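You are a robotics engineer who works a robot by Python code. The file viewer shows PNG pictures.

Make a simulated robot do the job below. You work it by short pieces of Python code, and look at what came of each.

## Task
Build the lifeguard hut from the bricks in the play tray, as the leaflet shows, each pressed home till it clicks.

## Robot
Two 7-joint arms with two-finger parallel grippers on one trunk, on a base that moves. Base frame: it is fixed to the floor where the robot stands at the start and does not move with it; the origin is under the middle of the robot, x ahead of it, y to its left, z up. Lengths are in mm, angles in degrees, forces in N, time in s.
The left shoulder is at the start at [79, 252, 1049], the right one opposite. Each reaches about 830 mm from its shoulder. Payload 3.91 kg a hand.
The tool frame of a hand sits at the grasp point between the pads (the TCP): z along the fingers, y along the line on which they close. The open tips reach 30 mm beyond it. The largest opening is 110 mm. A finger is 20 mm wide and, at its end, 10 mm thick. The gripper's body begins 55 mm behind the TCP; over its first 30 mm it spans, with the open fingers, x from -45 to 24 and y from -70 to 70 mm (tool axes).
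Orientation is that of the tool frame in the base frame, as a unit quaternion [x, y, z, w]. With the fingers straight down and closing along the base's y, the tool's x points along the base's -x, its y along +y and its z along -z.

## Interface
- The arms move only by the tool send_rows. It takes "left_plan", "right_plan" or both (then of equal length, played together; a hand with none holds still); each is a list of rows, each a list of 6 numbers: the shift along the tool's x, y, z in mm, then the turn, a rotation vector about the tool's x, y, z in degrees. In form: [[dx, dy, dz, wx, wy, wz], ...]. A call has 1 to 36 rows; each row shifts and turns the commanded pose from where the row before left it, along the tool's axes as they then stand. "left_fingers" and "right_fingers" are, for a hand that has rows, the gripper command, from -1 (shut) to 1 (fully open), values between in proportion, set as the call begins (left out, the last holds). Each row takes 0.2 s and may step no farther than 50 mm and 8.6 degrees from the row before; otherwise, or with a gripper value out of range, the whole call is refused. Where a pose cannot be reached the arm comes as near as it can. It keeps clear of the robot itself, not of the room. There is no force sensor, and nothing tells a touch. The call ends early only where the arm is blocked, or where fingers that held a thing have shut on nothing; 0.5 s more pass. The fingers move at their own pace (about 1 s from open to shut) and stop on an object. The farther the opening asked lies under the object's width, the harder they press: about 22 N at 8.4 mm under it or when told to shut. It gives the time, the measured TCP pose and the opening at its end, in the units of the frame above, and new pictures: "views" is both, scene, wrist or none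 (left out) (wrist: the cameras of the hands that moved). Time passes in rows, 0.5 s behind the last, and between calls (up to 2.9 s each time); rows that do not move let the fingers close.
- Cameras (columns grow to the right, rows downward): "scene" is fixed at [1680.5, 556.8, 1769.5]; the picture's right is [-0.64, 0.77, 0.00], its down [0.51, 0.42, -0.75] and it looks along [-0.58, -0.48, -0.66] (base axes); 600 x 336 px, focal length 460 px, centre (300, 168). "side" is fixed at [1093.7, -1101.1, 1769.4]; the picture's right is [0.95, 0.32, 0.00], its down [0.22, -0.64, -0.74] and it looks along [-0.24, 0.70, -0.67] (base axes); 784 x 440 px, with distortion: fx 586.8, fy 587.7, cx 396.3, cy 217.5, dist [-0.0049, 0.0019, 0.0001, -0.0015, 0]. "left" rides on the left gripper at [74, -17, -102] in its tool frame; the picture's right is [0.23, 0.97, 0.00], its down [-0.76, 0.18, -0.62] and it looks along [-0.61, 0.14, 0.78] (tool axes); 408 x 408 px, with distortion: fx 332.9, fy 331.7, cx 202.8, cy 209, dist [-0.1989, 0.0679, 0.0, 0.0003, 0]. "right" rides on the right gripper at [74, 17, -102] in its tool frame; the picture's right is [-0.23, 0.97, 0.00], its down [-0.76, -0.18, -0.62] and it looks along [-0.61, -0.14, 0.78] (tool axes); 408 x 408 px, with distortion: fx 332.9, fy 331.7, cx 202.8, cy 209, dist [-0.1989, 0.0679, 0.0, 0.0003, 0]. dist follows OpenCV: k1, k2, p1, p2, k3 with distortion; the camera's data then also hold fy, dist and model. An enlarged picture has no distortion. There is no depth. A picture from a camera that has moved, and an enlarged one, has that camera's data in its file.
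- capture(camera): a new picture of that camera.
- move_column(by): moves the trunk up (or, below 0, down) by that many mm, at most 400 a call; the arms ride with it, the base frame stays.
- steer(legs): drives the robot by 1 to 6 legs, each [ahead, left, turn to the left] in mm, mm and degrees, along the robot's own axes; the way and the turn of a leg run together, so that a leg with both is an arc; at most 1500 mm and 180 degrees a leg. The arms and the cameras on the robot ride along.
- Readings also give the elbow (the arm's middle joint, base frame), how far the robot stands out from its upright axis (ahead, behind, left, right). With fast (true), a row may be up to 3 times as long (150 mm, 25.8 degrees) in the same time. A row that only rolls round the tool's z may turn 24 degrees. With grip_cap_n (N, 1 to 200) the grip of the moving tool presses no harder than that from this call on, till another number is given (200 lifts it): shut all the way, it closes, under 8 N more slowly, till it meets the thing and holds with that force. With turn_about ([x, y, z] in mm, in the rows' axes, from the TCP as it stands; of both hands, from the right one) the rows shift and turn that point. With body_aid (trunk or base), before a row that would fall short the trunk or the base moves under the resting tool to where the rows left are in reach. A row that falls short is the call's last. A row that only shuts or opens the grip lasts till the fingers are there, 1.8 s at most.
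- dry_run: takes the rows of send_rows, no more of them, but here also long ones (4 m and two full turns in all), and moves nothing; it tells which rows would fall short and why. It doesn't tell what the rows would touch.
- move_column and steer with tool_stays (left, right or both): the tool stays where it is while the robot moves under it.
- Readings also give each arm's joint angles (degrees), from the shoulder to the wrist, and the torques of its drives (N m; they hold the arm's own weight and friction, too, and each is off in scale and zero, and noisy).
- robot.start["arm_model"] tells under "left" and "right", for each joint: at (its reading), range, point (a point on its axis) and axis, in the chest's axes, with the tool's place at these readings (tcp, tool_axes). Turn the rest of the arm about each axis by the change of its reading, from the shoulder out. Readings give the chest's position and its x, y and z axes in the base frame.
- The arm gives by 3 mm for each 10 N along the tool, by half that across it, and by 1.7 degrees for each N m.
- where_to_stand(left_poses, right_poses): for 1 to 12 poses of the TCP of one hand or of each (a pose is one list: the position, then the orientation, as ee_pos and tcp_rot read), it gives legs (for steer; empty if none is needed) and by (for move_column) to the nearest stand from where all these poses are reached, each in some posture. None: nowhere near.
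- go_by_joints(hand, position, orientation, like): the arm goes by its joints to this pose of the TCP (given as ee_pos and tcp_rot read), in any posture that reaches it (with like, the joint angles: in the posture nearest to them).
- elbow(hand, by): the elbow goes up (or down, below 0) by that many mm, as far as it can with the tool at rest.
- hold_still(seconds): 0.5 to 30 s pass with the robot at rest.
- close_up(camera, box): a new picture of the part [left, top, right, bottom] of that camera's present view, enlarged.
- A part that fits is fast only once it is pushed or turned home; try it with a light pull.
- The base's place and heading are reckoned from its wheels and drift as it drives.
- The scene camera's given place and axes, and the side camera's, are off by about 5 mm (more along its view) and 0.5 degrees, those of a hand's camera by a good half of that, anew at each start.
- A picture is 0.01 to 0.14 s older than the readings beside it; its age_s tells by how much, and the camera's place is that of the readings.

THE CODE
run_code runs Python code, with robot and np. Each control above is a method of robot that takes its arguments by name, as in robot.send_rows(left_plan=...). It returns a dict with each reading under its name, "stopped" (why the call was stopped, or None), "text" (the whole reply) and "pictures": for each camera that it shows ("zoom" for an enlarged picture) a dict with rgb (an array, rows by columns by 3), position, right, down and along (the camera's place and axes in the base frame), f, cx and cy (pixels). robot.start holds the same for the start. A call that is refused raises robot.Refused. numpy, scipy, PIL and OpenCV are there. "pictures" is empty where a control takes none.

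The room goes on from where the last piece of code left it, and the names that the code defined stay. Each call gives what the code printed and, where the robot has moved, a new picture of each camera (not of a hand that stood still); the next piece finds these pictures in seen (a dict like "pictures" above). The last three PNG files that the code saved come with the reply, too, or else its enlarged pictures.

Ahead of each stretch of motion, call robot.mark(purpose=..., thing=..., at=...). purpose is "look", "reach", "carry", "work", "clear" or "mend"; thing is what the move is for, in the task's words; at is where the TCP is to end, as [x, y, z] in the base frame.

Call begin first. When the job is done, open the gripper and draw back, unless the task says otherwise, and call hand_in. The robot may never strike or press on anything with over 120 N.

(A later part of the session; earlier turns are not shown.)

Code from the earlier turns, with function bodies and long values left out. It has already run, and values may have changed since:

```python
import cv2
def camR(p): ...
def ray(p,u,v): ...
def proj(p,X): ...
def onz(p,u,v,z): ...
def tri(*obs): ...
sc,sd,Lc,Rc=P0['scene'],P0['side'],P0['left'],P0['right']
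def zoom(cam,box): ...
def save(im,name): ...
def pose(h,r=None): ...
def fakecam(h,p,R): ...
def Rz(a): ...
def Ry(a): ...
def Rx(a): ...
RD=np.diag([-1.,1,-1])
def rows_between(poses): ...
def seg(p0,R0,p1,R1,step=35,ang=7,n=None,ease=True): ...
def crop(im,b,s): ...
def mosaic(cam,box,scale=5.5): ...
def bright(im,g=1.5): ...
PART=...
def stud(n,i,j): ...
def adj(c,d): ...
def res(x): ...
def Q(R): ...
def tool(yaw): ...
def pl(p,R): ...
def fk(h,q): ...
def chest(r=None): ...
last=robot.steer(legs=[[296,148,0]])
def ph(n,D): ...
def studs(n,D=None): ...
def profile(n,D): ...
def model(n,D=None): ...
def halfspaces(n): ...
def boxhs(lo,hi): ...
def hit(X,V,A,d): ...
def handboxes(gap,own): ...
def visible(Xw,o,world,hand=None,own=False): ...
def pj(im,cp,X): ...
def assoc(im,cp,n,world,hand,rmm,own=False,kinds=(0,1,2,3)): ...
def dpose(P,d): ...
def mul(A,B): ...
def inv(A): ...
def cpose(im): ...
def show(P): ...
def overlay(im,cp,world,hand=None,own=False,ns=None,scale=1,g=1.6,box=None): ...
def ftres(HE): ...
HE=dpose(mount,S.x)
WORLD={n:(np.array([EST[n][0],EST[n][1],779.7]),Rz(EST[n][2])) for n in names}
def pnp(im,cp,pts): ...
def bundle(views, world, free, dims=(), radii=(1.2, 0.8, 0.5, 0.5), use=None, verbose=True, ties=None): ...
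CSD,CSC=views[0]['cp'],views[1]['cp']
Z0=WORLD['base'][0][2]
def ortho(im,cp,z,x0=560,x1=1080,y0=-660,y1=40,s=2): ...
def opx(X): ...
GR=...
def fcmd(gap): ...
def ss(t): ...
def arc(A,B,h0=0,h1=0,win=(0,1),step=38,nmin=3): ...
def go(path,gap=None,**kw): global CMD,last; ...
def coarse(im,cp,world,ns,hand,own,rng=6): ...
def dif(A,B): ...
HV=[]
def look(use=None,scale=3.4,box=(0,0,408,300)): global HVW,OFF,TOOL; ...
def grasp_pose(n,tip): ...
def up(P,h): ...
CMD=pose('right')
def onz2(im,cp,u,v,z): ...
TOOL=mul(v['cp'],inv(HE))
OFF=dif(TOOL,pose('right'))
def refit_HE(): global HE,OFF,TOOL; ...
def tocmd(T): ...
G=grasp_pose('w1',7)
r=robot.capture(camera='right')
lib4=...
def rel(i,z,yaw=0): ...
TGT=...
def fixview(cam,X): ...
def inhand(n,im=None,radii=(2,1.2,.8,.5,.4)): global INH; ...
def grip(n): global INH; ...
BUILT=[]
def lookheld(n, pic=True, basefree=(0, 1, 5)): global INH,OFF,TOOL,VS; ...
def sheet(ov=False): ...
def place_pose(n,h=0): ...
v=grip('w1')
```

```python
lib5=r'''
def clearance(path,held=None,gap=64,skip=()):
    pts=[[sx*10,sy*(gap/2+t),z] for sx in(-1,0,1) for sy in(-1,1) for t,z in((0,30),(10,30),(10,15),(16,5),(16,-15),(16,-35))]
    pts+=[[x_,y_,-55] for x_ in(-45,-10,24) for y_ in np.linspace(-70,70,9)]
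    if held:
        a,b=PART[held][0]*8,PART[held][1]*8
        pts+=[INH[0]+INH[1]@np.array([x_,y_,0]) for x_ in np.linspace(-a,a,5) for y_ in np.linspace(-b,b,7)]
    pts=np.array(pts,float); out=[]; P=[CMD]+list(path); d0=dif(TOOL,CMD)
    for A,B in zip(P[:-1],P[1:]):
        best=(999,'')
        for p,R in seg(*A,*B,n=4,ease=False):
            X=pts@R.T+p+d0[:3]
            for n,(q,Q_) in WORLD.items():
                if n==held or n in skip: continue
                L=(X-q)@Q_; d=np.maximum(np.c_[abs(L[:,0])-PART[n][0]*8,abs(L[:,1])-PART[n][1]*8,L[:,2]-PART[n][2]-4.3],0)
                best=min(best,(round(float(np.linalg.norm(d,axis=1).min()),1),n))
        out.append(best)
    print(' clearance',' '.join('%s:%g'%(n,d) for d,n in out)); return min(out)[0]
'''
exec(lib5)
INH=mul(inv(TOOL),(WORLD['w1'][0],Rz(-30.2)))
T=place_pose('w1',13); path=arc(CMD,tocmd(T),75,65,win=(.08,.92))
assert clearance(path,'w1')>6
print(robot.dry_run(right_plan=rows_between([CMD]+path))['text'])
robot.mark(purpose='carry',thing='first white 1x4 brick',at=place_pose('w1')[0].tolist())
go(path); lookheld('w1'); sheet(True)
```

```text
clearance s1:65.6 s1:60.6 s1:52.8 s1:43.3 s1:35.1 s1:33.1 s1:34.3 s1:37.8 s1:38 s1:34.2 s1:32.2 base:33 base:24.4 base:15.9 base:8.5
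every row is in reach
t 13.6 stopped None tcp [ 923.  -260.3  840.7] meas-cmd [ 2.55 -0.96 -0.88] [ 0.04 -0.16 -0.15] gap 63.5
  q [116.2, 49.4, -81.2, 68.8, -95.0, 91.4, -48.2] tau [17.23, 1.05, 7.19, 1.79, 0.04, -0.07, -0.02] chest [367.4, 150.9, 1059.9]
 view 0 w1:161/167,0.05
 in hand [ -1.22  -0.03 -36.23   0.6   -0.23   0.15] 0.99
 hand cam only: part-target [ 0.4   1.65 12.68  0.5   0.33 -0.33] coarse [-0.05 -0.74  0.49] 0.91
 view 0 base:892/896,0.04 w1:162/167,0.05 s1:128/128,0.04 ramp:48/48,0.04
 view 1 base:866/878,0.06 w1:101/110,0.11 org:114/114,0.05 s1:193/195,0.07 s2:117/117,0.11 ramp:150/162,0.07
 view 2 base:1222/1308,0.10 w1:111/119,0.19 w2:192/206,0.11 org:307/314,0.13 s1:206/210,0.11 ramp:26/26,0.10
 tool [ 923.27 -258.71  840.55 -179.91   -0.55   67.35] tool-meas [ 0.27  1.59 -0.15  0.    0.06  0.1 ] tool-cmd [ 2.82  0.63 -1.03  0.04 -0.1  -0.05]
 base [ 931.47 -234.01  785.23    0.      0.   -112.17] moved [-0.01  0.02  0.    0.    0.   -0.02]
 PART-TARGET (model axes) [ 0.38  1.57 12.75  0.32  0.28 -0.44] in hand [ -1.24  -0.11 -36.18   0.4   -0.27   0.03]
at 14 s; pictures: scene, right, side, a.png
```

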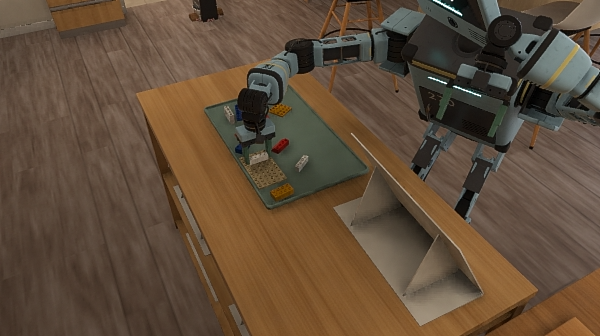

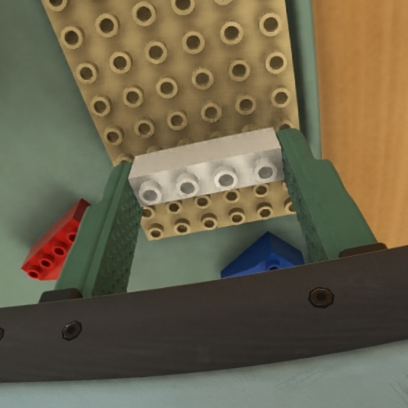

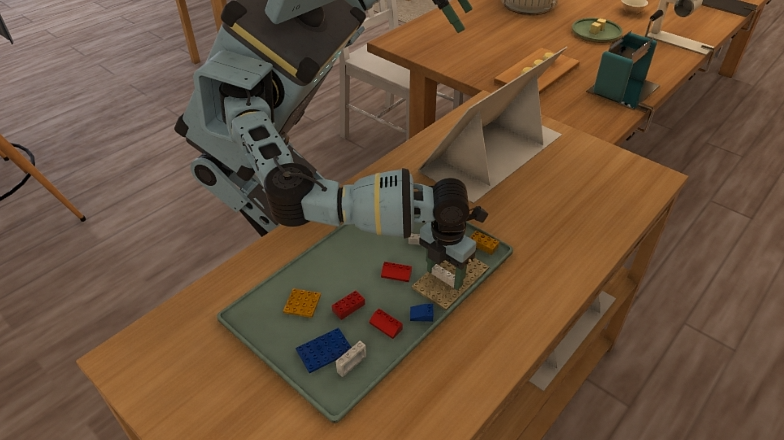

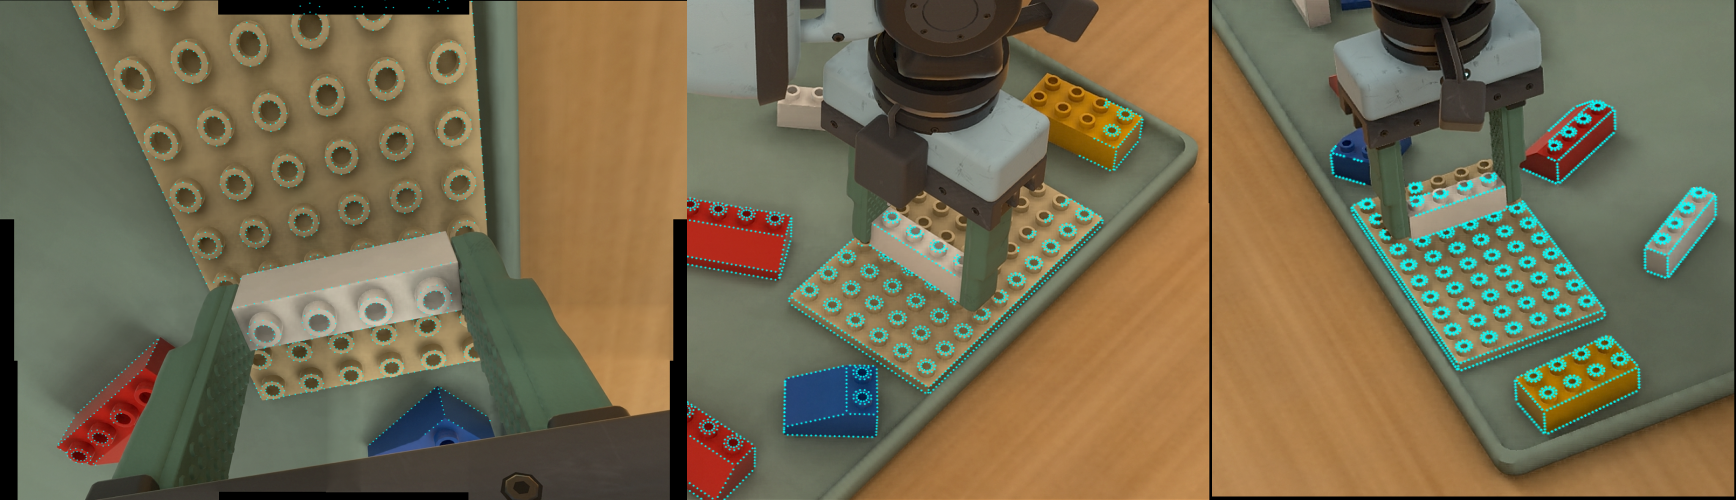

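```python
go(seg(*CMD,*tocmd(place_pose('w1',5.5)),n=2,ease=False)); lookheld('w1')
```

```text
t 14.4 stopped None tcp [ 920.9 -258.   833.8] meas-cmd [ 1.5   0.31 -0.54] [0.24 0.17 0.14] gap 63.5
  q [115.6, 49.2, -81.4, 68.5, -94.9, 91.3, -48.8] tau [17.08, 0.33, 7.09, 1.67, -0.04, -0.09, 0.02] chest [367.4, 151.0, 1059.9]
 view 0 w1:163/167,0.05
 in hand [ -1.23   0.01 -36.21   0.68  -0.23   0.21] 0.99
 hand cam only: part-target [ 0.04 -0.64  5.91 -0.09  0.14  0.33] coarse [-0.62  1.21 -0.49] 0.95
 view 0 base:863/867,0.04 w1:163/167,0.06 s1:117/117,0.04 ramp:31/31,0.05
 view 1 base:807/822,0.06 w1:106/118,0.08 org:114/114,0.07 s1:195/196,0.07 s2:120/120,0.12 ramp:151/162,0.05
 view 2 base:1132/1215,0.10 w1:93/98,0.19 w2:193/206,0.16 org:310/314,0.16 s1:192/196,0.11 ramp:22/22,0.08
 tool [ 921.7  -257.57  833.74 -179.23   -0.37   67.93] tool-meas [ 0.8   0.43 -0.06  0.03  0.03 -0.05] tool-cmd [ 2.3   0.74 -0.59  0.27  0.2   0.09]
 base [ 931.47 -234.02  785.23    0.      0.   -112.18] moved [ 0.   -0.01  0.    0.    0.   -0.  ]
 PART-TARGET (model axes) [ 0.18 -0.78  5.69 -0.39  0.16  0.14] in hand [ -1.08  -0.13 -36.43   0.38  -0.21   0.03]
at 14 s; pictures: scene, right, side, a.png
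```

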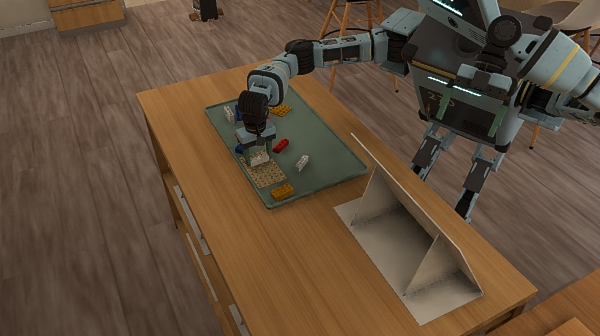

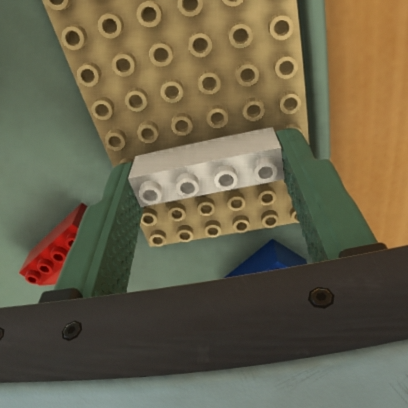

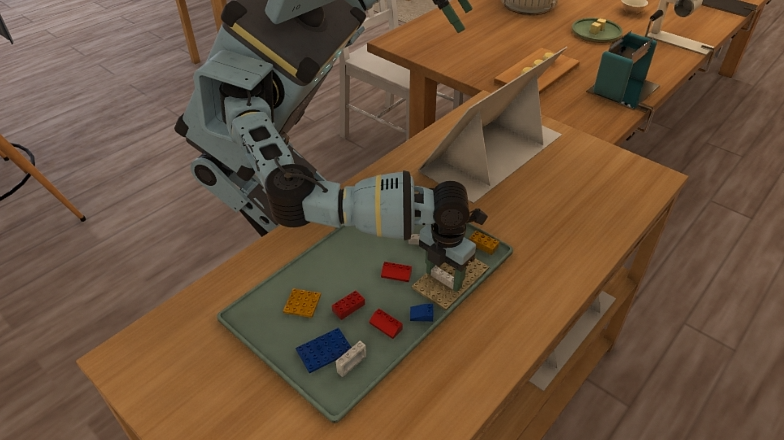

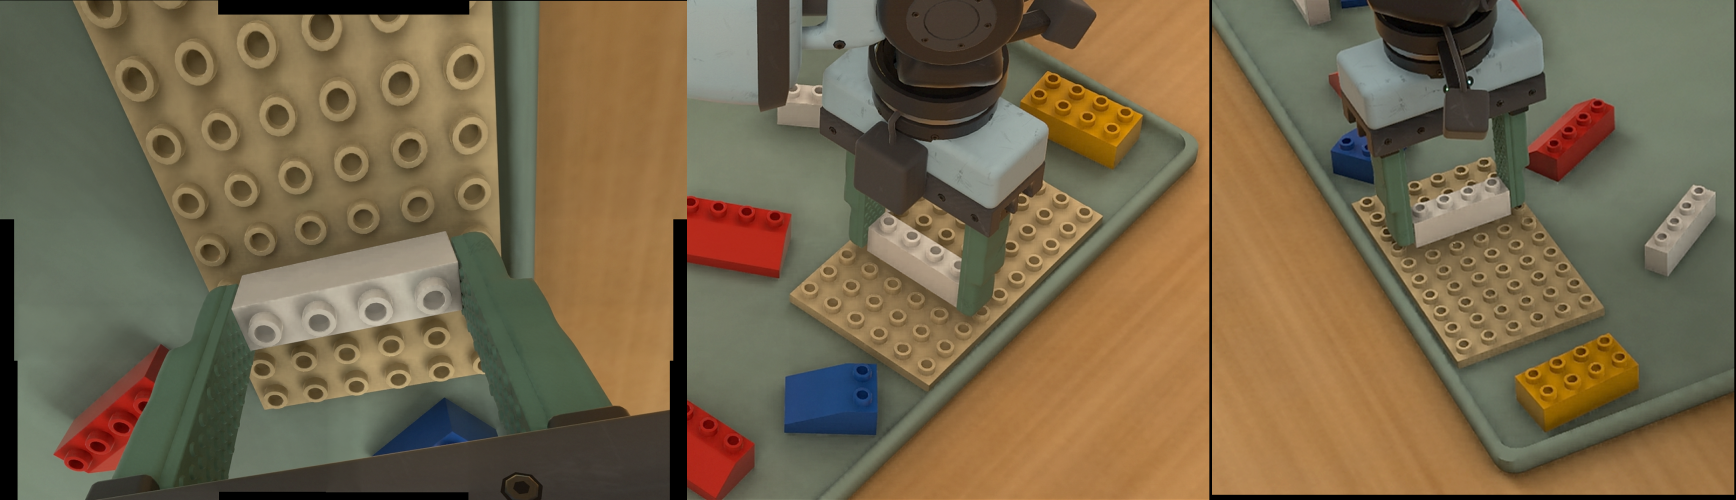

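```python
def blend(n,h,k=.6,kr=.4):
    # commanded pose that removes part k of the sideways error and sets the height h
    P=WORLD[n]; T=mul(WORLD['base'],TGT[n]); d=dif(T,P); d[:2]*=k; d[3:]*=kr; d[2]+=h
    return tocmd(mul(dpose(P,d),inv(INH)))
A=blend('w1',4.9); SEAT=up(A,-4.9)
robot.mark(purpose='work',thing='first white 1x4 brick',at=place_pose('w1')[0].tolist())
go([A,up(SEAT,3.5),up(SEAT,2),up(SEAT,0.5)]); lookheld('w1')
```

```text
t 15.4 stopped None tcp [ 920.4 -258.1  832.1] meas-cmd [0.6  0.21 2.95] [ 0.01 -0.22  0.04] gap 63.5
  q [115.3, 49.2, -81.5, 68.8, -95.4, 90.7, -48.5] tau [14.23, 0.43, 5.77, 1.78, 0.03, -0.24, 0.05] chest [367.0, 151.2, 1060.0]
 view 0 w1:164/167,0.05
 in hand [ -1.22   0.01 -36.2    0.7   -0.28   0.22] 0.99
 hand cam only: part-target [-0.2   0.17  3.44  0.45 -0.14  0.24] coarse [-1.02 -0.04  0.49] 0.98
 view 0 base:877/879,0.04 w1:164/167,0.06 s1:116/116,0.04 ramp:27/27,0.04
 view 1 base:796/804,0.06 w1:112/121,0.09 org:114/114,0.06 s1:196/196,0.08 s2:120/120,0.12 ramp:150/162,0.05
 view 2 base:1117/1202,0.09 w1:88/95,0.19 w2:193/206,0.16 org:310/314,0.15 s1:186/191,0.10 ramp:21/21,0.09
 tool [ 922.18 -257.13  831.27 -179.74   -0.14   67.86] tool-meas [ 1.78  0.97 -0.83 -0.03  0.15  0.04] tool-cmd [ 2.38  1.18  2.12 -0.02 -0.07  0.08]
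 base [ 931.35 -233.74  785.23    0.      0.   -112.15] moved [-0.12  0.27  0.    0.    0.    0.03]
 PART-TARGET (model axes) [-0.06  0.03  3.21  0.13 -0.1   0.07] in hand [ -1.09  -0.13 -36.43   0.38  -0.25   0.05]
at 15 s; pictures: scene, side, a.png
```

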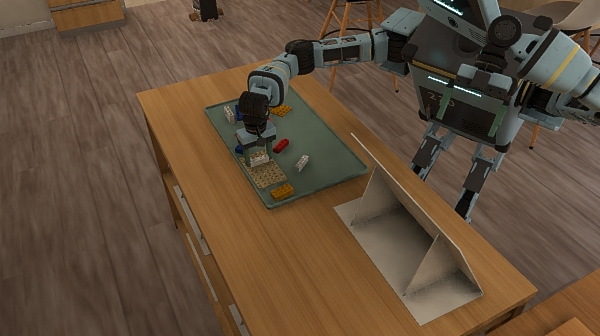

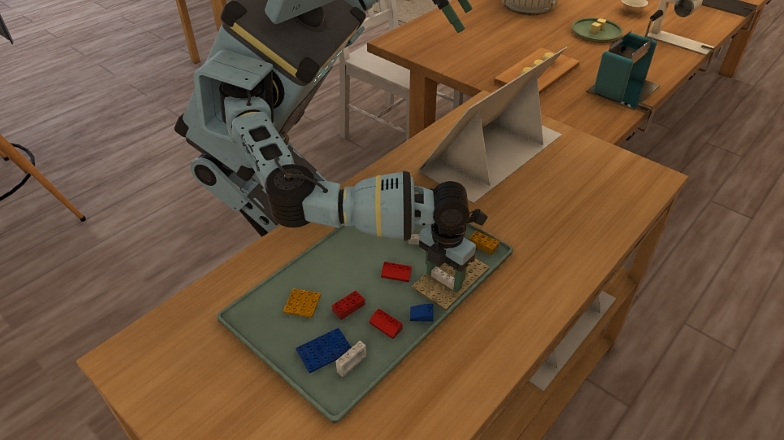

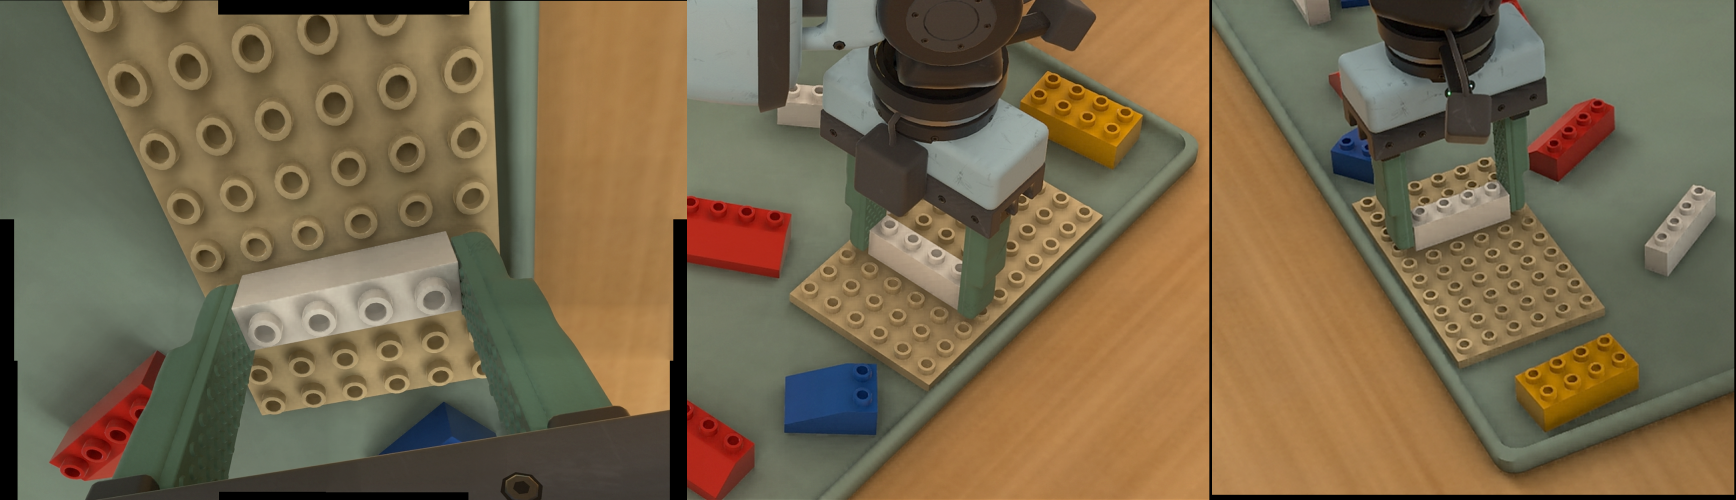

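```python
go([up(SEAT,h) for h in(-1,-2.5,-4)]); lookheld('w1')
```

```text
t 16.3 stopped None tcp [ 920.5 -257.4  827.7] meas-cmd [0.7  0.91 3.05] [ 0.07 -0.31  0.04] gap 63.5
  q [115.0, 49.2, -81.5, 68.8, -95.5, 90.3, -48.5] tau [13.4, 0.2, 4.37, 1.68, 0.08, -0.28, 0.01] chest [366.1, 151.6, 1059.3]
 view 0 w1:164/167,0.05
 in hand [ -1.22   0.01 -36.18   0.67  -0.29   0.21] 0.99
 hand cam only: part-target [-0.21  0.18  0.39  0.54 -0.09  0.21] coarse [ 0.08  1.48 -0.99] 0.89
 view 0 base:896/900,0.04 w1:164/167,0.06 s1:116/116,0.05 ramp:21/21,0.05
 view 1 base:787/794,0.06 w1:113/121,0.08 org:114/114,0.07 s1:196/196,0.07 s2:120/120,0.13 ramp:150/162,0.05
 view 2 base:1101/1190,0.09 w1:78/86,0.17 w2:193/206,0.10 org:311/314,0.13 s1:185/190,0.08 ramp:21/21,0.16
 tool [ 922.13 -257.14  828.2  -179.86   -0.2    67.85] tool-meas [ 1.63  0.26  0.5  -0.08  0.12  0.02] tool-cmd [ 2.33  1.18  3.55 -0.01 -0.19  0.06]
 base [ 931.37 -233.74  785.23    0.      0.   -112.15] moved [ 0.02  0.    0.    0.    0.   -0.  ]
 PART-TARGET (model axes) [-0.03  0.03  0.14  0.24 -0.12  0.03] in hand [ -1.05  -0.14 -36.43   0.38  -0.32   0.03]
at 16 s; pictures: scene, right, side, a.png
```

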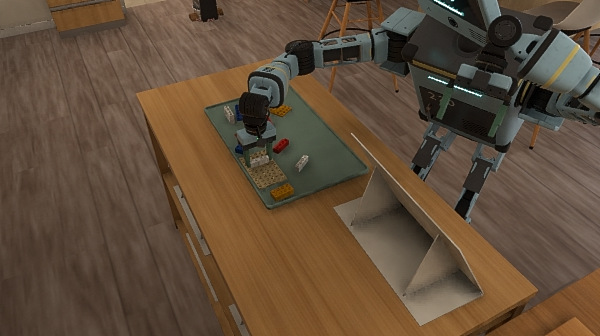

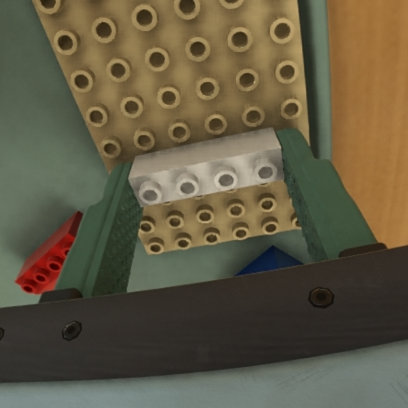

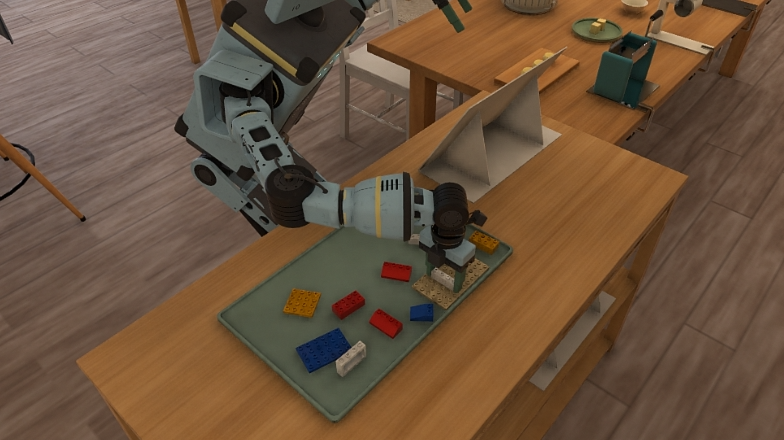

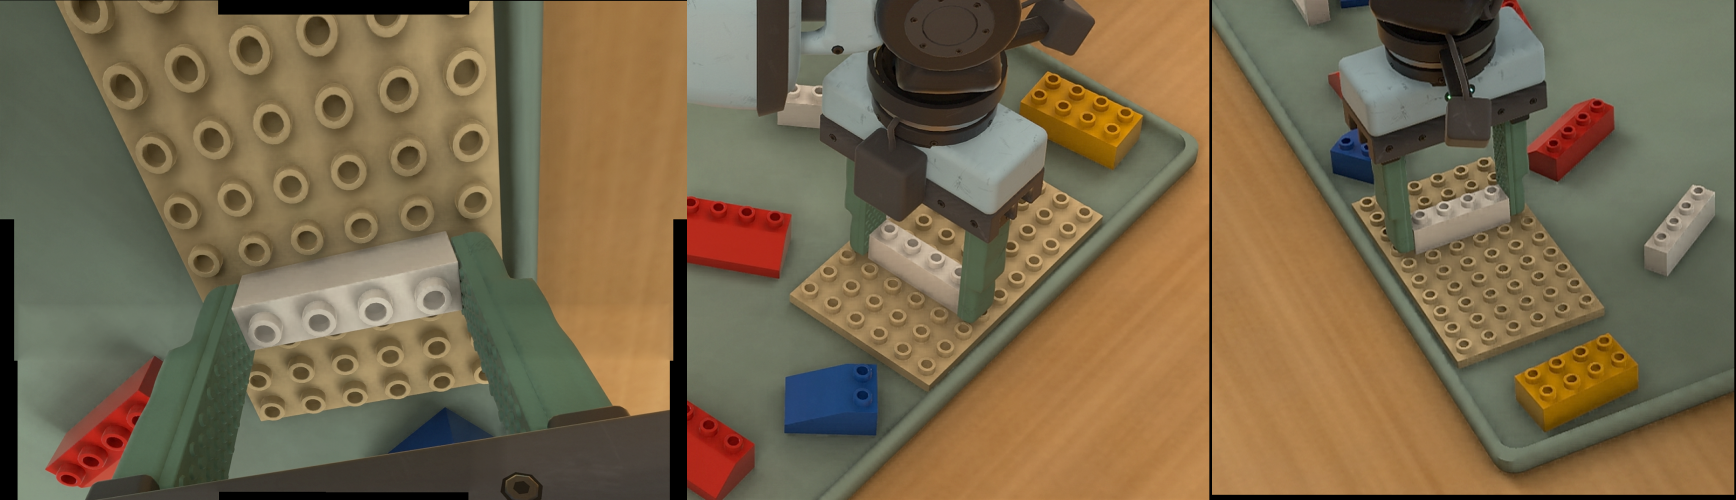

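```python
go([up(SEAT,h) for h in(-6.5,-6.5,-3,0,2.5)]); lookheld('w1',basefree=range(6))
```

```text
t 17.6 stopped None tcp [ 922.3 -258.   830. ] meas-cmd [ 2.5   0.31 -1.15] [-0.06 -0.12  0.04] gap 63.5
  q [115.2, 49.2, -81.4, 68.9, -95.5, 90.7, -48.5] tau [17.92, 0.62, 7.41, 1.23, 0.09, 0.06, 0.01] chest [365.6, 151.7, 1058.9]
 view 0 w1:164/167,0.05
 in hand [ -1.23   0.02 -36.18   0.69  -0.29   0.23] 0.99
 hand cam only: part-target [-0.21  0.17  0.41  0.48 -0.12  0.19] coarse [ 1.48 -0.68 -0.25] 0.89
 view 0 base:897/899,0.04 w1:164/167,0.06 s1:119/119,0.07 ramp:25/25,0.17
 view 1 base:790/794,0.07 w1:113/122,0.10 org:111/111,0.06 s1:195/196,0.07 s2:120/120,0.12 ramp:151/162,0.05
 view 2 base:1102/1190,0.11 w1:77/84,0.20 w2:195/206,0.10 org:309/314,0.13 s1:187/192,0.09 ramp:20/20,0.11
 tool [ 922.15 -257.49  829.38 -179.53   -0.15   67.87] tool-meas [-0.15  0.51 -0.62  0.13  0.26  0.05] tool-cmd [ 2.35  0.82 -1.77  0.07  0.13  0.09]
 base [ 931.14 -234.04  786.4    -0.23   -0.   -112.09] moved [-0.23 -0.29  1.17  0.08  0.22  0.06]
 PART-TARGET (model axes) [-0.02  0.08  0.13  0.26 -0.15  0.05] in hand [ -1.04  -0.09 -36.45   0.5   -0.3    0.08]
at 18 s; pictures: scene, side, a.png
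```

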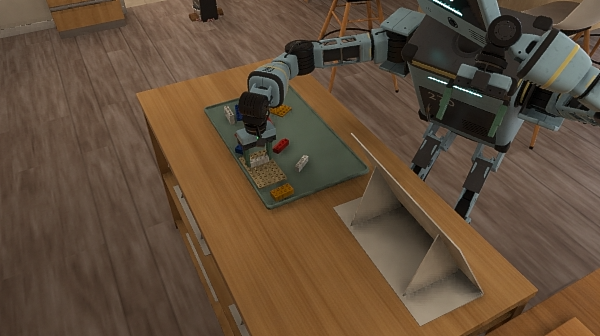

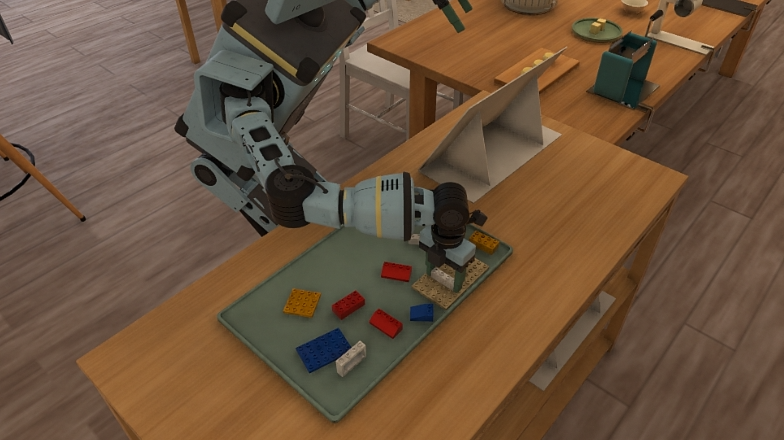

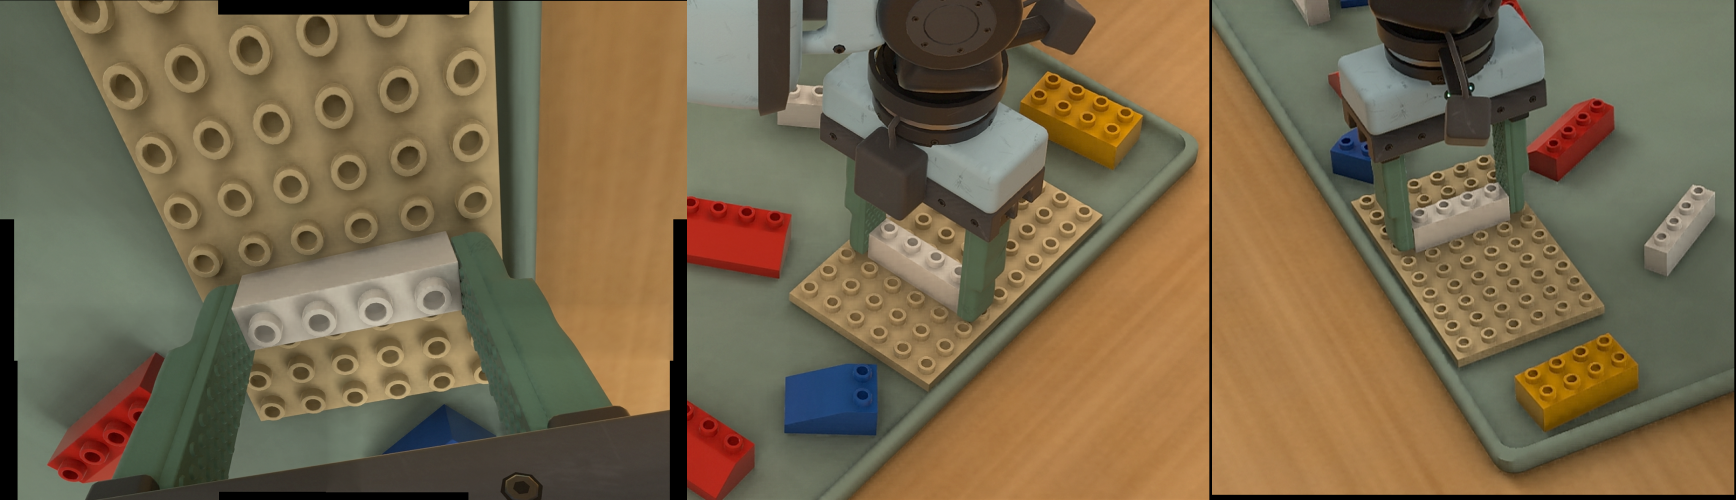

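```python
lib6=r'''
def flatbase():
    p,R=WORLD['base']; WORLD['base']=(np.r_[p[:2],Z0],Rz(np.degrees(np.arctan2(R[1,0],R[0,0]))))
    for b in BUILT: WORLD[b]=mul(WORLD['base'],TGT[b])
def track():
    global TOOL
    TOOL=dpose(CMD,TC)
def release(n,gap,rise,down=0.0):
    global TC
    TC=dif(TOOL,CMD); TC[2]=-.8
    go([up(SEAT,down)])
    if n not in BUILT: BUILT.append(n)
    flatbase(); S0=CMD
    robot.mark(purpose='clear',thing=NAME[n],at=up(S0,rise)[0].tolist())
    go([S0,S0,up(S0,rise*.15),up(S0,rise*.55),up(S0,rise)],gap=gap); track()
def survey(pic=False):
    global SDS
    old=dict(WORLD); im=mosaic('side',[270,190,520,390],5); SDS=dict(im=im,cp=CSD,hand=(*TOOL,last['right_finger_gap']))
    w=dict(WORLD); bundle([SDS],w,{n:(0,1,5) for n in WORLD if n not in BUILT},ties={b:('base',TGT[b]) for b in BUILT})
    print(' shifts',{n:dif(w[n],old[n])[[0,1,5]].round(1).tolist() for n in WORLD if n not in BUILT})
    if pic: save(overlay(im,CSD,w,SDS['hand'],scale=.8),'s.png')
    return w
def hover(n,tip,h,h0=25,h1=45,win=(0,1),minc=5,G_=None):
    global G
    G=G_ or grasp_pose(n,tip); path=arc(CMD,tocmd(up(G,h)),h0,h1,win=win)
    assert clearance(path,None,max(GR[n][2],0))>minc
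    t=robot.dry_run(right_plan=rows_between([CMD]+path))['text']; assert t.startswith('every row'),t
    robot.mark(purpose='reach',thing=NAME[n],at=G[0].tolist())
    go(path,gap=GR[n][2]); v=look(); print(' tool-grasp',dif(TOOL,G))
    save(overlay(v['im'],v['cp'],WORLD,v['hand'],True,g=1.3,scale=.5),'a.png')
'''
exec(lib6)
NAME={'w1':'first white 1x4 brick','w2':'second white 1x4 brick','deck':'blue 4x6 plate','ramp':'blue slope brick','red':'red 2x4 brick','win':'white window','org':'orange 2x4 brick','opl':'orange 4x4 plate','s2':'first red roof brick','s1':'second red roof brick'}
release('w1',78,24)
hover('w2',7,26,h0=20,h1=30)
```

```text
t 18.6 stopped None tcp [ 922.  -256.6  829. ] meas-cmd [2.2  1.71 0.35] [-0.15 -0.19  0.04] gap 63.5
  q [115.0, 49.2, -81.4, 68.9, -95.6, 90.4, -48.5] tau [17.05, 1.41, 7.14, 1.92, 0.09, 0.01, 0.03] chest [365.5, 151.7, 1059.0]
t 20.2 stopped None tcp [ 920.8 -260.5  854.2] meas-cmd [ 1.   -2.19  1.55] [ 0.01 -0.22 -0.06] gap 78.2
  q [117.2, 49.4, -80.7, 69.1, -95.1, 93.1, -48.5] tau [16.81, 0.21, 7.02, 1.17, 0.07, 0.06, 0.01] chest [365.5, 151.7, 1059.0]
 clearance w1:10.2 w1:13.6 w1:19.5 w1:31.4 w2:25.2 w2:17.9 w2:11.7
t 22.0 stopped None tcp [ 835.3 -150.8  848.8] meas-cmd [-0.23 -1.11 -0.23] [-0.09  0.12  0.01] gap 78.2
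  q [115.7, 53.9, -82.1, 100.7, -94.0, 92.9, -55.2] tau [14.82, 0.15, 7.99, 1.36, 0.04, -0.02, -0.01] chest [365.7, 151.8, 1060.5]
 view 0 base:272/273,0.06 w2:197/197,0.04 s1:42/42,0.09
 coarse [-1.23 -0.9   0.75] 0.88 tool [ 836.01 -148.85  847.81 -179.84    0.14  101.72] tool-meas [ 0.71  1.95 -0.99 -0.    0.15  0.12] tool-cmd [ 0.48  0.84 -1.23 -0.09  0.26  0.13] mount [  74.88   17.25 -101.22  -38.68   -0.04  103.01]
 tool-grasp [-1.87  0.02 25.57 -0.17  0.13  0.04]
at 22 s; pictures: scene, right, side, a.png
```

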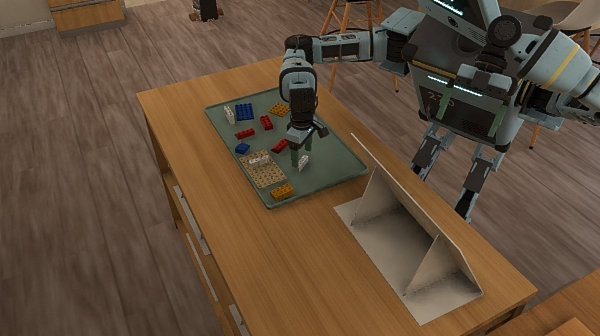

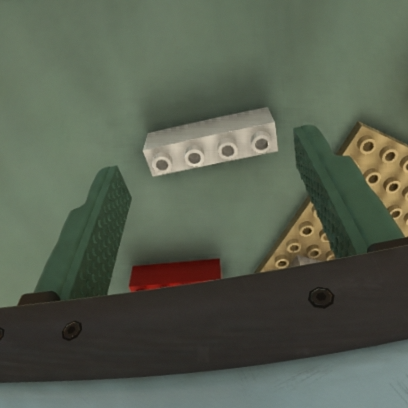

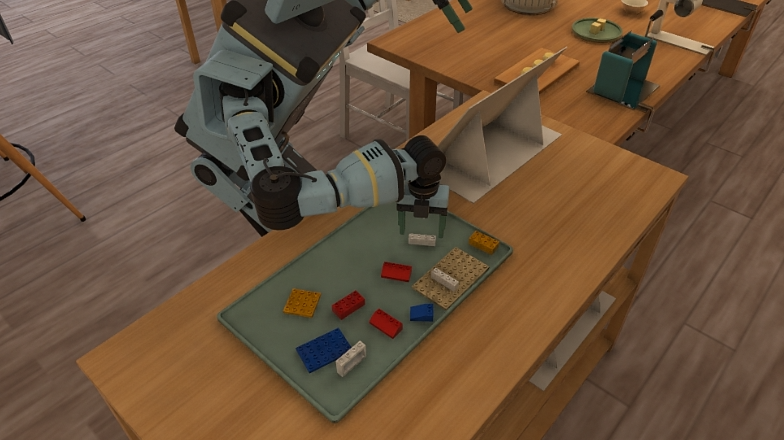

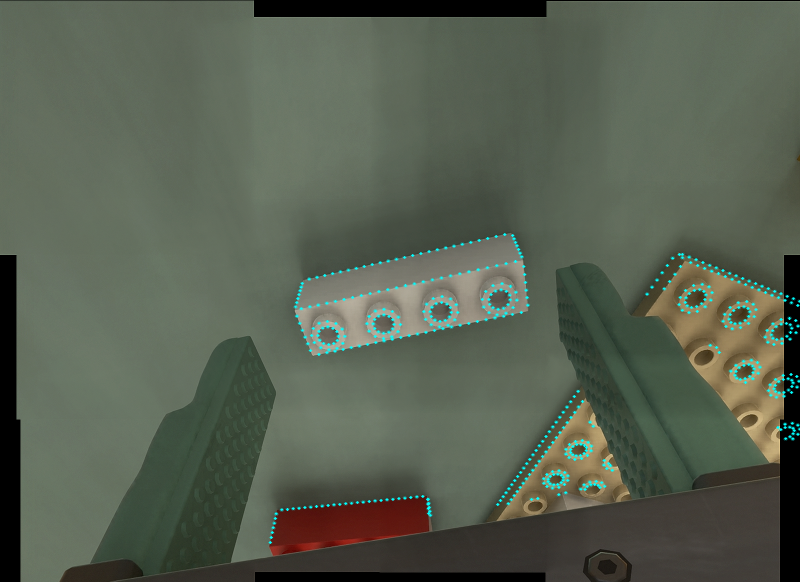

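```python
lib7=r'''
def descend(k=.7):
    d=dif(G,TOOL); d[:2]*=k; d[3:]*=.4
    go(arc(CMD,dpose(CMD,d),-4,10,nmin=3)); look(); e=dif(TOOL,G); print(' tool-grasp',e); return e
def levelgrip(n):
    global INH
    grip(n); p,R=WORLD[n]; print(' held part',show(WORLD[n]))
    assert np.degrees(np.arccos(R[2,2]))<1.2
    INH=mul(inv(TOOL),(np.r_[p[:2],Z0],Rz(np.degrees(np.arctan2(R[1,0],R[0,0])))))
TCP_=np.array([2.4,.8,-.9,.05,0,0])
def carry(n,h,h0,h1,win=(.08,.92),minc=4,tc=None):
    path=arc(CMD,dpose(place_pose(n,h),-(TCP_ if tc is None else tc)),h0,h1,win=win)
    assert clearance(path,n,last['right_finger_gap'])>minc
    t=robot.dry_run(right_plan=rows_between([CMD]+path))['text']; assert t.startswith('every row'),t
    robot.mark(purpose='carry',thing=NAME[n],at=place_pose(n)[0].tolist())
    go(path); lookheld(n)
'''
exec(lib7)
e=descend(); assert np.linalg.norm(e[:3])<2
levelgrip('w2')
carry('w2',10,45,35)
```

```text
t 23.0 stopped None tcp [ 837.9 -149.   822.2] meas-cmd [ 1.06  0.71 -1.26] [-0.08  0.26  0.03] gap 78.2
  q [113.1, 53.4, -82.9, 99.7, -96.0, 90.3, -55.6] tau [15.05, 0.89, 7.94, 1.68, -0.01, -0.05, 0.0] chest [365.7, 151.8, 1060.5]
 view 0 base:92/93,0.06 w2:190/191,0.04
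 coarse [-0.36  1.26 -1.  ] 0.86 tool [ 838.38 -148.33  822.37 -179.84    0.01  101.68] tool-meas [0.48 0.67 0.17 0.05 0.09 0.07] tool-cmd [ 1.54  1.37 -1.09 -0.04  0.34  0.1 ] mount [  73.74   17.46 -102.92  -38.49   -0.05  103.02]
 tool-grasp [ 0.5   0.54  0.13 -0.04  0.16 -0.  ]
t 24.0 stopped None tcp [ 837.8 -149.   822.3] meas-cmd [ 0.96  0.71 -1.16] [-0.07  0.09  0.03] gap 63.2
  q [113.1, 53.4, -82.9, 99.8, -96.0, 90.3, -55.6] tau [15.31, 1.16, 7.8, 1.69, 0.06, -0.03, 0.04] chest [365.7, 151.8, 1060.5]
 view 0 w2:164/166,0.04
 in hand [  0.25   0.13 -36.9    0.4    0.03   0.29] 1.0
 held part [ 838.46 -148.58  785.47    0.23    0.02  -78.03]
 clearance base:27.1 base:23 base:21.6 base:25.8 base:16.3 base:5.5
t 25.8 stopped None tcp [ 949.5 -182.6  840.1] meas-cmd [-0.37  0.1   0.43] [-0.1  -0.22 -0.21] gap 63.2
  q [116.1, 39.0, -80.7, 64.7, -97.0, 92.2, -42.3] tau [19.55, 1.3, 6.65, 1.58, -0.05, -0.03, 0.1] chest [365.6, 151.8, 1060.5]
 view 0 w2:165/166,0.05
 in hand [  0.26   0.15 -36.9    0.41  -0.01   0.34] 0.99
 hand cam only: part-target [ 0.82 -1.47 10.11  0.3  -0.01 -0.13] coarse [-1.2  -0.29  0.74] 0.9
 view 0 base:681/684,0.04 w1:29/29,0.06 w2:165/166,0.06 org:103/103,0.09
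 view 1 base:1259/1285,0.06 w1:196/204,0.10 w2:133/148,0.10 org:39/39,0.05 s1:195/196,0.08 s2:120/121,0.10 ramp:150/162,0.06
 view 2 base:602/646,0.09 w1:14/14,0.12 w2:66/69,0.16 org:309/314,0.13 s2:28/28,0.10 ramp:58/62,0.10 win:32/32,0.07
 tool [ 950.85 -181.99  838.65 -179.89   -0.     67.54] tool-meas [ 1.35  0.61 -1.45  0.14  0.16  0.13] tool-cmd [ 0.98  0.71 -1.02  0.04 -0.05 -0.08]
 base [ 931.51 -233.98  785.23    0.      0.   -112.  ] moved [0.37 0.06 0.   0.   0.   0.09]
 PART-TARGET (model axes) [ 0.97 -1.7   9.83 -0.25  0.11 -0.49] in hand [  0.42  -0.08 -37.19  -0.14   0.11  -0.03]
at 26 s; pictures: scene, right, side, a.png
```

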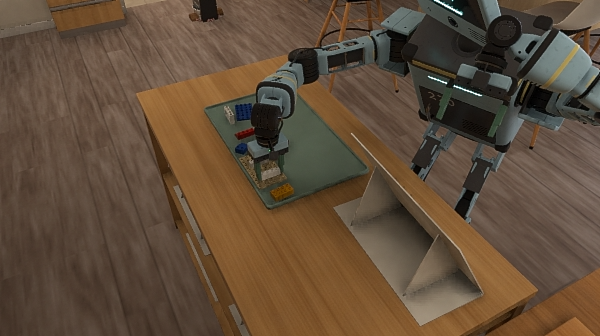

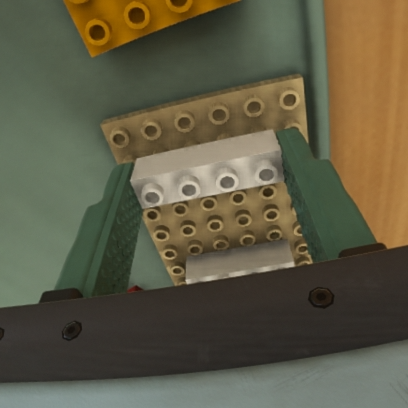

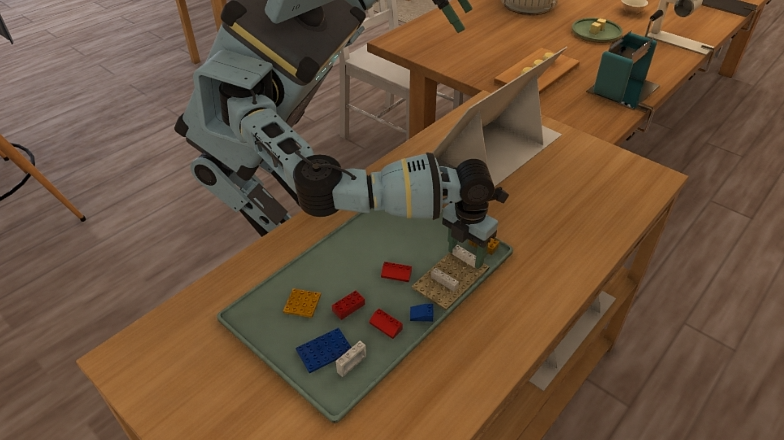

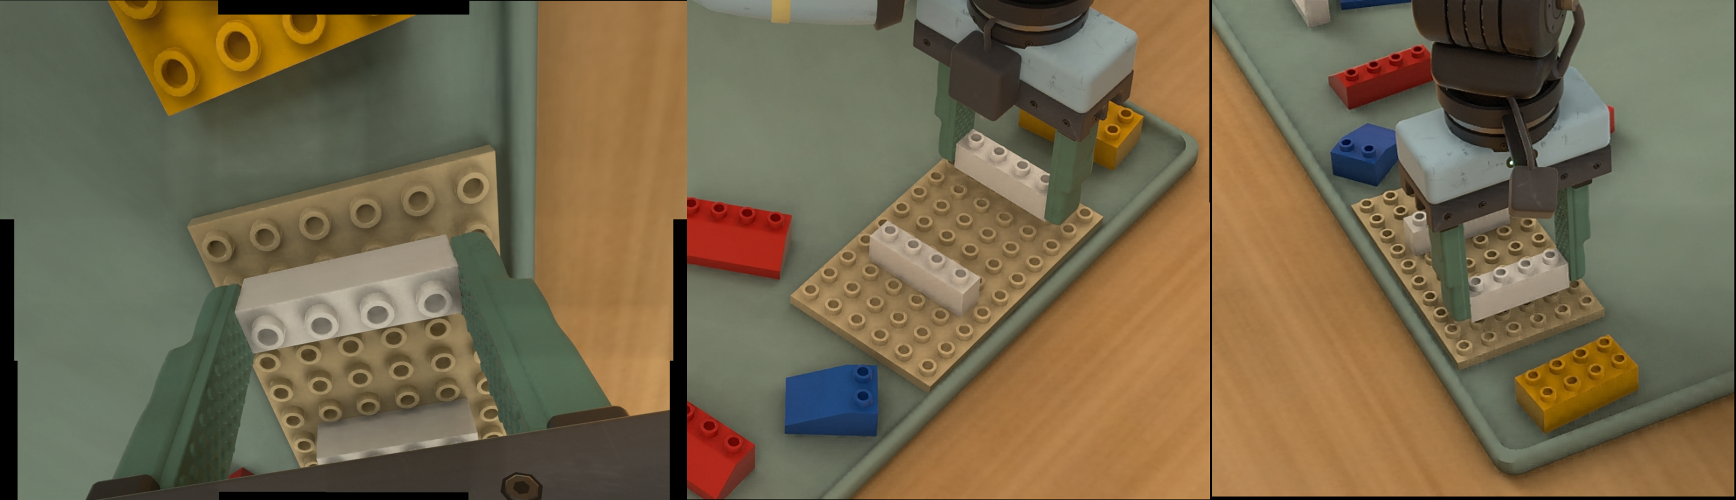

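```python
def seton(n,k=.8,kr=.5,hs=(7,5.5,4,2)):
    global SEAT
    SEAT=up(blend(n,5,k,kr),-5); go([up(SEAT,h) for h in hs]); lookheld(n)
def err(n): return show(mul(inv(mul(WORLD['base'],TGT[n])),WORLD[n]))
seton('w2')
```

```text
t 26.8 stopped None tcp [ 952.1 -183.3  831.3] meas-cmd [ 0.74 -0.87 -0.54] [-0.   -0.13 -0.45] gap 63.2
  q [115.6, 38.6, -80.8, 63.8, -97.2, 91.5, -42.8] tau [17.67, 1.15, 5.92, 2.02, 0.04, -0.03, -0.02] chest [365.6, 151.9, 1060.5]
 view 0 w2:166/166,0.05
 in hand [  0.25   0.14 -36.88   0.38  -0.01   0.32] 0.99
 hand cam only: part-target [-0.16  0.27  3.8   0.33 -0.02  0.1 ] coarse [ 1.2   0.29 -0.74] 0.87
 view 0 base:646/647,0.04 w1:22/22,0.04 w2:166/166,0.06 org:114/114,0.08
 view 1 base:1227/1249,0.06 w1:195/204,0.11 w2:141/148,0.09 org:21/21,0.04 s1:196/196,0.07 s2:119/120,0.12 ramp:150/162,0.06
 view 2 base:532/564,0.09 w2:62/69,0.16 org:310/314,0.16 s2:24/24,0.11 ramp:54/56,0.16 win:30/30,0.09
 tool [ 952.88 -181.84  832.32 -179.98   -0.     67.59] tool-meas [0.78 1.46 1.02 0.1  0.08 0.18] tool-cmd [ 1.53  0.59  0.48  0.1  -0.04 -0.28]
 base [ 931.44 -234.02  785.23    0.      0.   -112.21] moved [-0.07 -0.05  0.    0.    0.   -0.21]
 PART-TARGET (model axes) [-0.02  0.04  3.53 -0.11  0.09 -0.22] in hand [  0.4   -0.07 -37.16  -0.09   0.09  -0.02]
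at 27 s; pictures: scene, right, side, a.png
```

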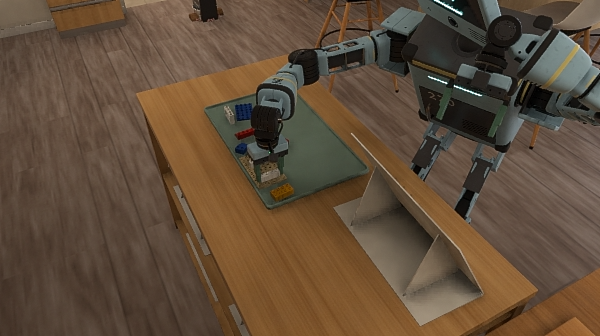

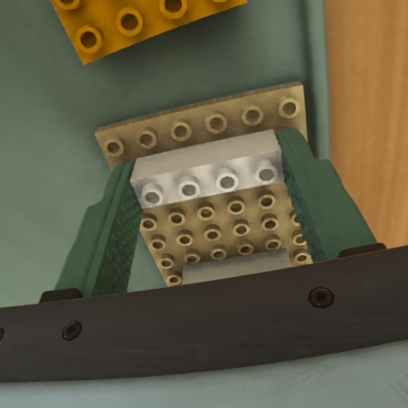

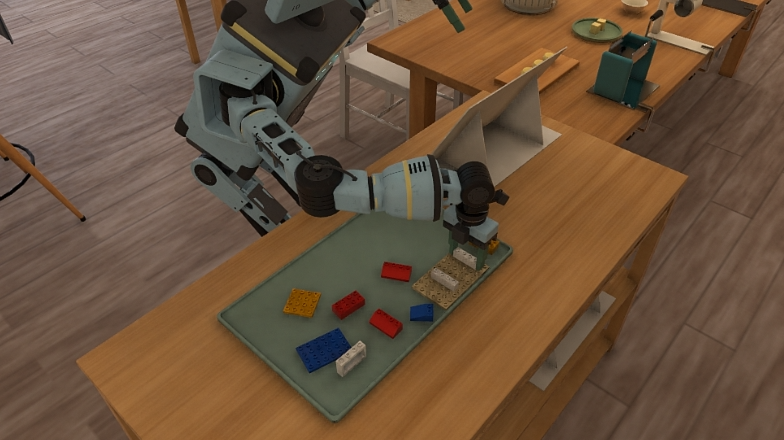

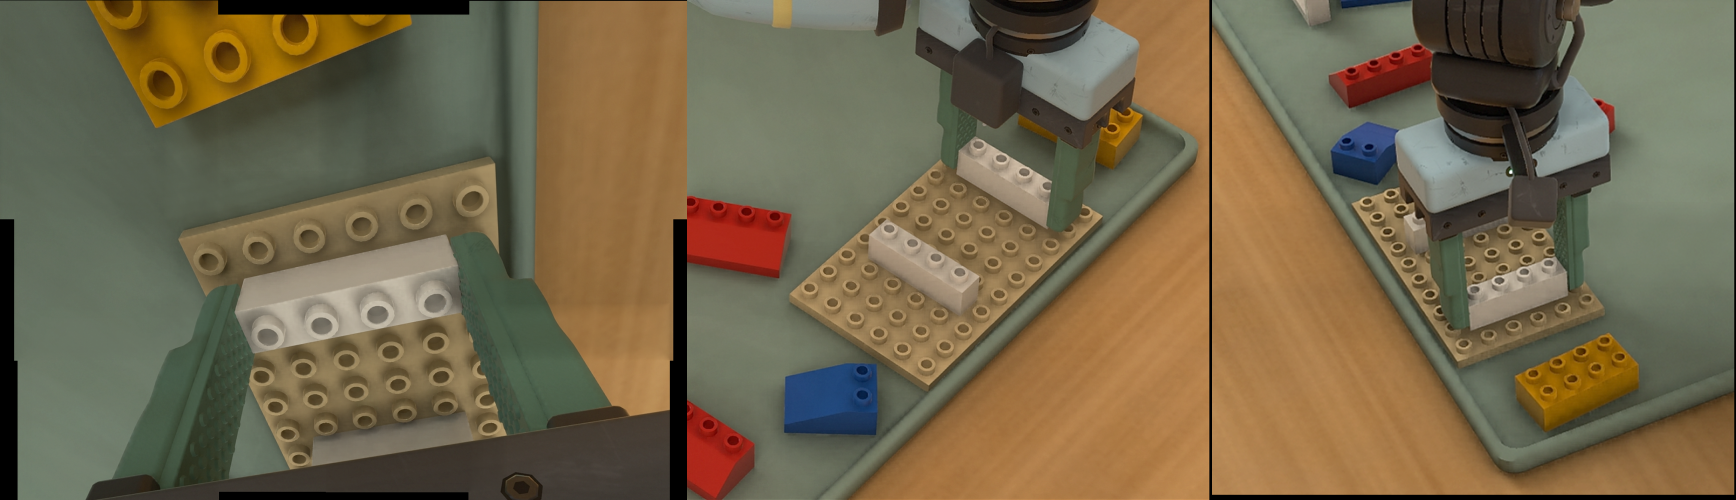

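```python
def press(n,depth):
    robot.mark(purpose='work',thing=NAME[n],at=place_pose(n)[0].tolist())
    h0=CMD[0][2]-SEAT[0][2]; m=max(2,int(np.ceil((h0+depth)/2.5)))
    go([up(SEAT,h) for h in np.linspace(h0,-depth,m+1)[1:]]); lookheld(n)
def pull(n,h=2.5):
    h0=CMD[0][2]-SEAT[0][2]
    go([up(SEAT,z) for z in (h0*.5,0,h)]); lookheld(n,basefree=range(6))
press('w2',7)
if err('w2')[2]<.35: pull('w2')
```

```text
t 27.9 stopped None tcp [ 951.9 -181.6  829.2] meas-cmd [0.54 0.83 6.36] [ 0.06 -0.22 -0.3 ] gap 63.2
  q [115.2, 38.5, -80.8, 63.6, -97.4, 91.0, -42.9] tau [13.46, -0.39, 3.18, 1.23, 0.12, -0.19, 0.07] chest [364.5, 151.5, 1060.9]
 view 0 w2:166/166,0.05
 in hand [  0.27   0.11 -36.93   0.31  -0.02   0.27] 0.99
 hand cam only: part-target [-0.18  0.24  0.34  0.41  0.04  0.1 ] coarse [-0.79  0.95 -0.26] 0.81
 view 0 base:653/653,0.04 w1:19/19,0.04 w2:166/166,0.06 org:115/115,0.09
 view 1 base:1232/1256,0.06 w1:197/204,0.11 w2:144/148,0.08 org:19/19,0.04 s1:195/196,0.06 s2:118/120,0.12 ramp:151/162,0.04
 view 2 base:522/543,0.10 w2:60/64,0.13 org:306/314,0.16 s2:25/25,0.09 ramp:52/54,0.14 win:30/30,0.16
 tool [ 952.82 -181.83  828.89  179.89   -0.06   67.63] tool-meas [ 0.92 -0.23 -0.31  0.05  0.04  0.05] tool-cmd [ 1.46  0.61  6.05  0.11 -0.18 -0.24]
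 base [ 931.45 -234.03  785.23    0.      0.   -112.21] moved [ 0.   -0.01  0.    0.    0.   -0.01]
 PART-TARGET (model axes) [-0.02  0.08  0.06  0.09  0.13 -0.13] in hand [  0.42  -0.04 -37.2   -0.02   0.07   0.03]
t 29.1 stopped None tcp [ 952.8 -182.6  831.7] meas-cmd [ 1.44 -0.17 -0.64] [ 0.25 -0.09 -0.3 ] gap 63.2
  q [115.5, 38.6, -80.7, 63.8, -97.2, 91.4, -42.8] tau [19.56, 0.83, 7.21, 1.83, 0.04, 0.08, 0.05] chest [366.4, 151.7, 1060.5]
 view 0 w2:165/166,0.05
 in hand [  0.27   0.16 -36.93   0.43   0.     0.38] 0.99
 base moved in side view [-0.26  0.77  0.88] 0.91374886
 hand cam only: part-target [-0.16  0.28  0.33  0.55 -0.31  0.23] coarse [ 0.65 -0.47  0.  ] 0.96
 view 0 base:652/653,0.04 w1:19/19,0.05 w2:166/166,0.05 org:115/115,0.08
 view 1 base:1236/1265,0.05 w1:196/204,0.10 w2:134/148,0.10 org:19/19,0.03 s1:196/196,0.07 s2:118/120,0.12 ramp:150/162,0.04
 view 2 base:498/533,0.08 w2:43/46,0.16 org:307/314,0.16 s2:22/22,0.12 ramp:53/55,0.15 win:30/30,0.11
 tool [ 952.95 -181.91  831.   -179.88   -0.01   67.55] tool-meas [ 0.15  0.69 -0.7  -0.1   0.14 -0.02] tool-cmd [ 1.6   0.52 -1.34  0.15  0.04 -0.32]
 base [ 931.34 -233.99  787.03   -0.25    0.32 -112.32] moved [-0.11  0.04  1.8   0.39  0.11 -0.1 ]
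 PART-TARGET (model axes) [-0.02  0.05  0.07  0.05 -0.21 -0.12] in hand [  0.41  -0.06 -37.18  -0.07   0.1    0.02]
at 29 s; pictures: scene, side, a.png
```

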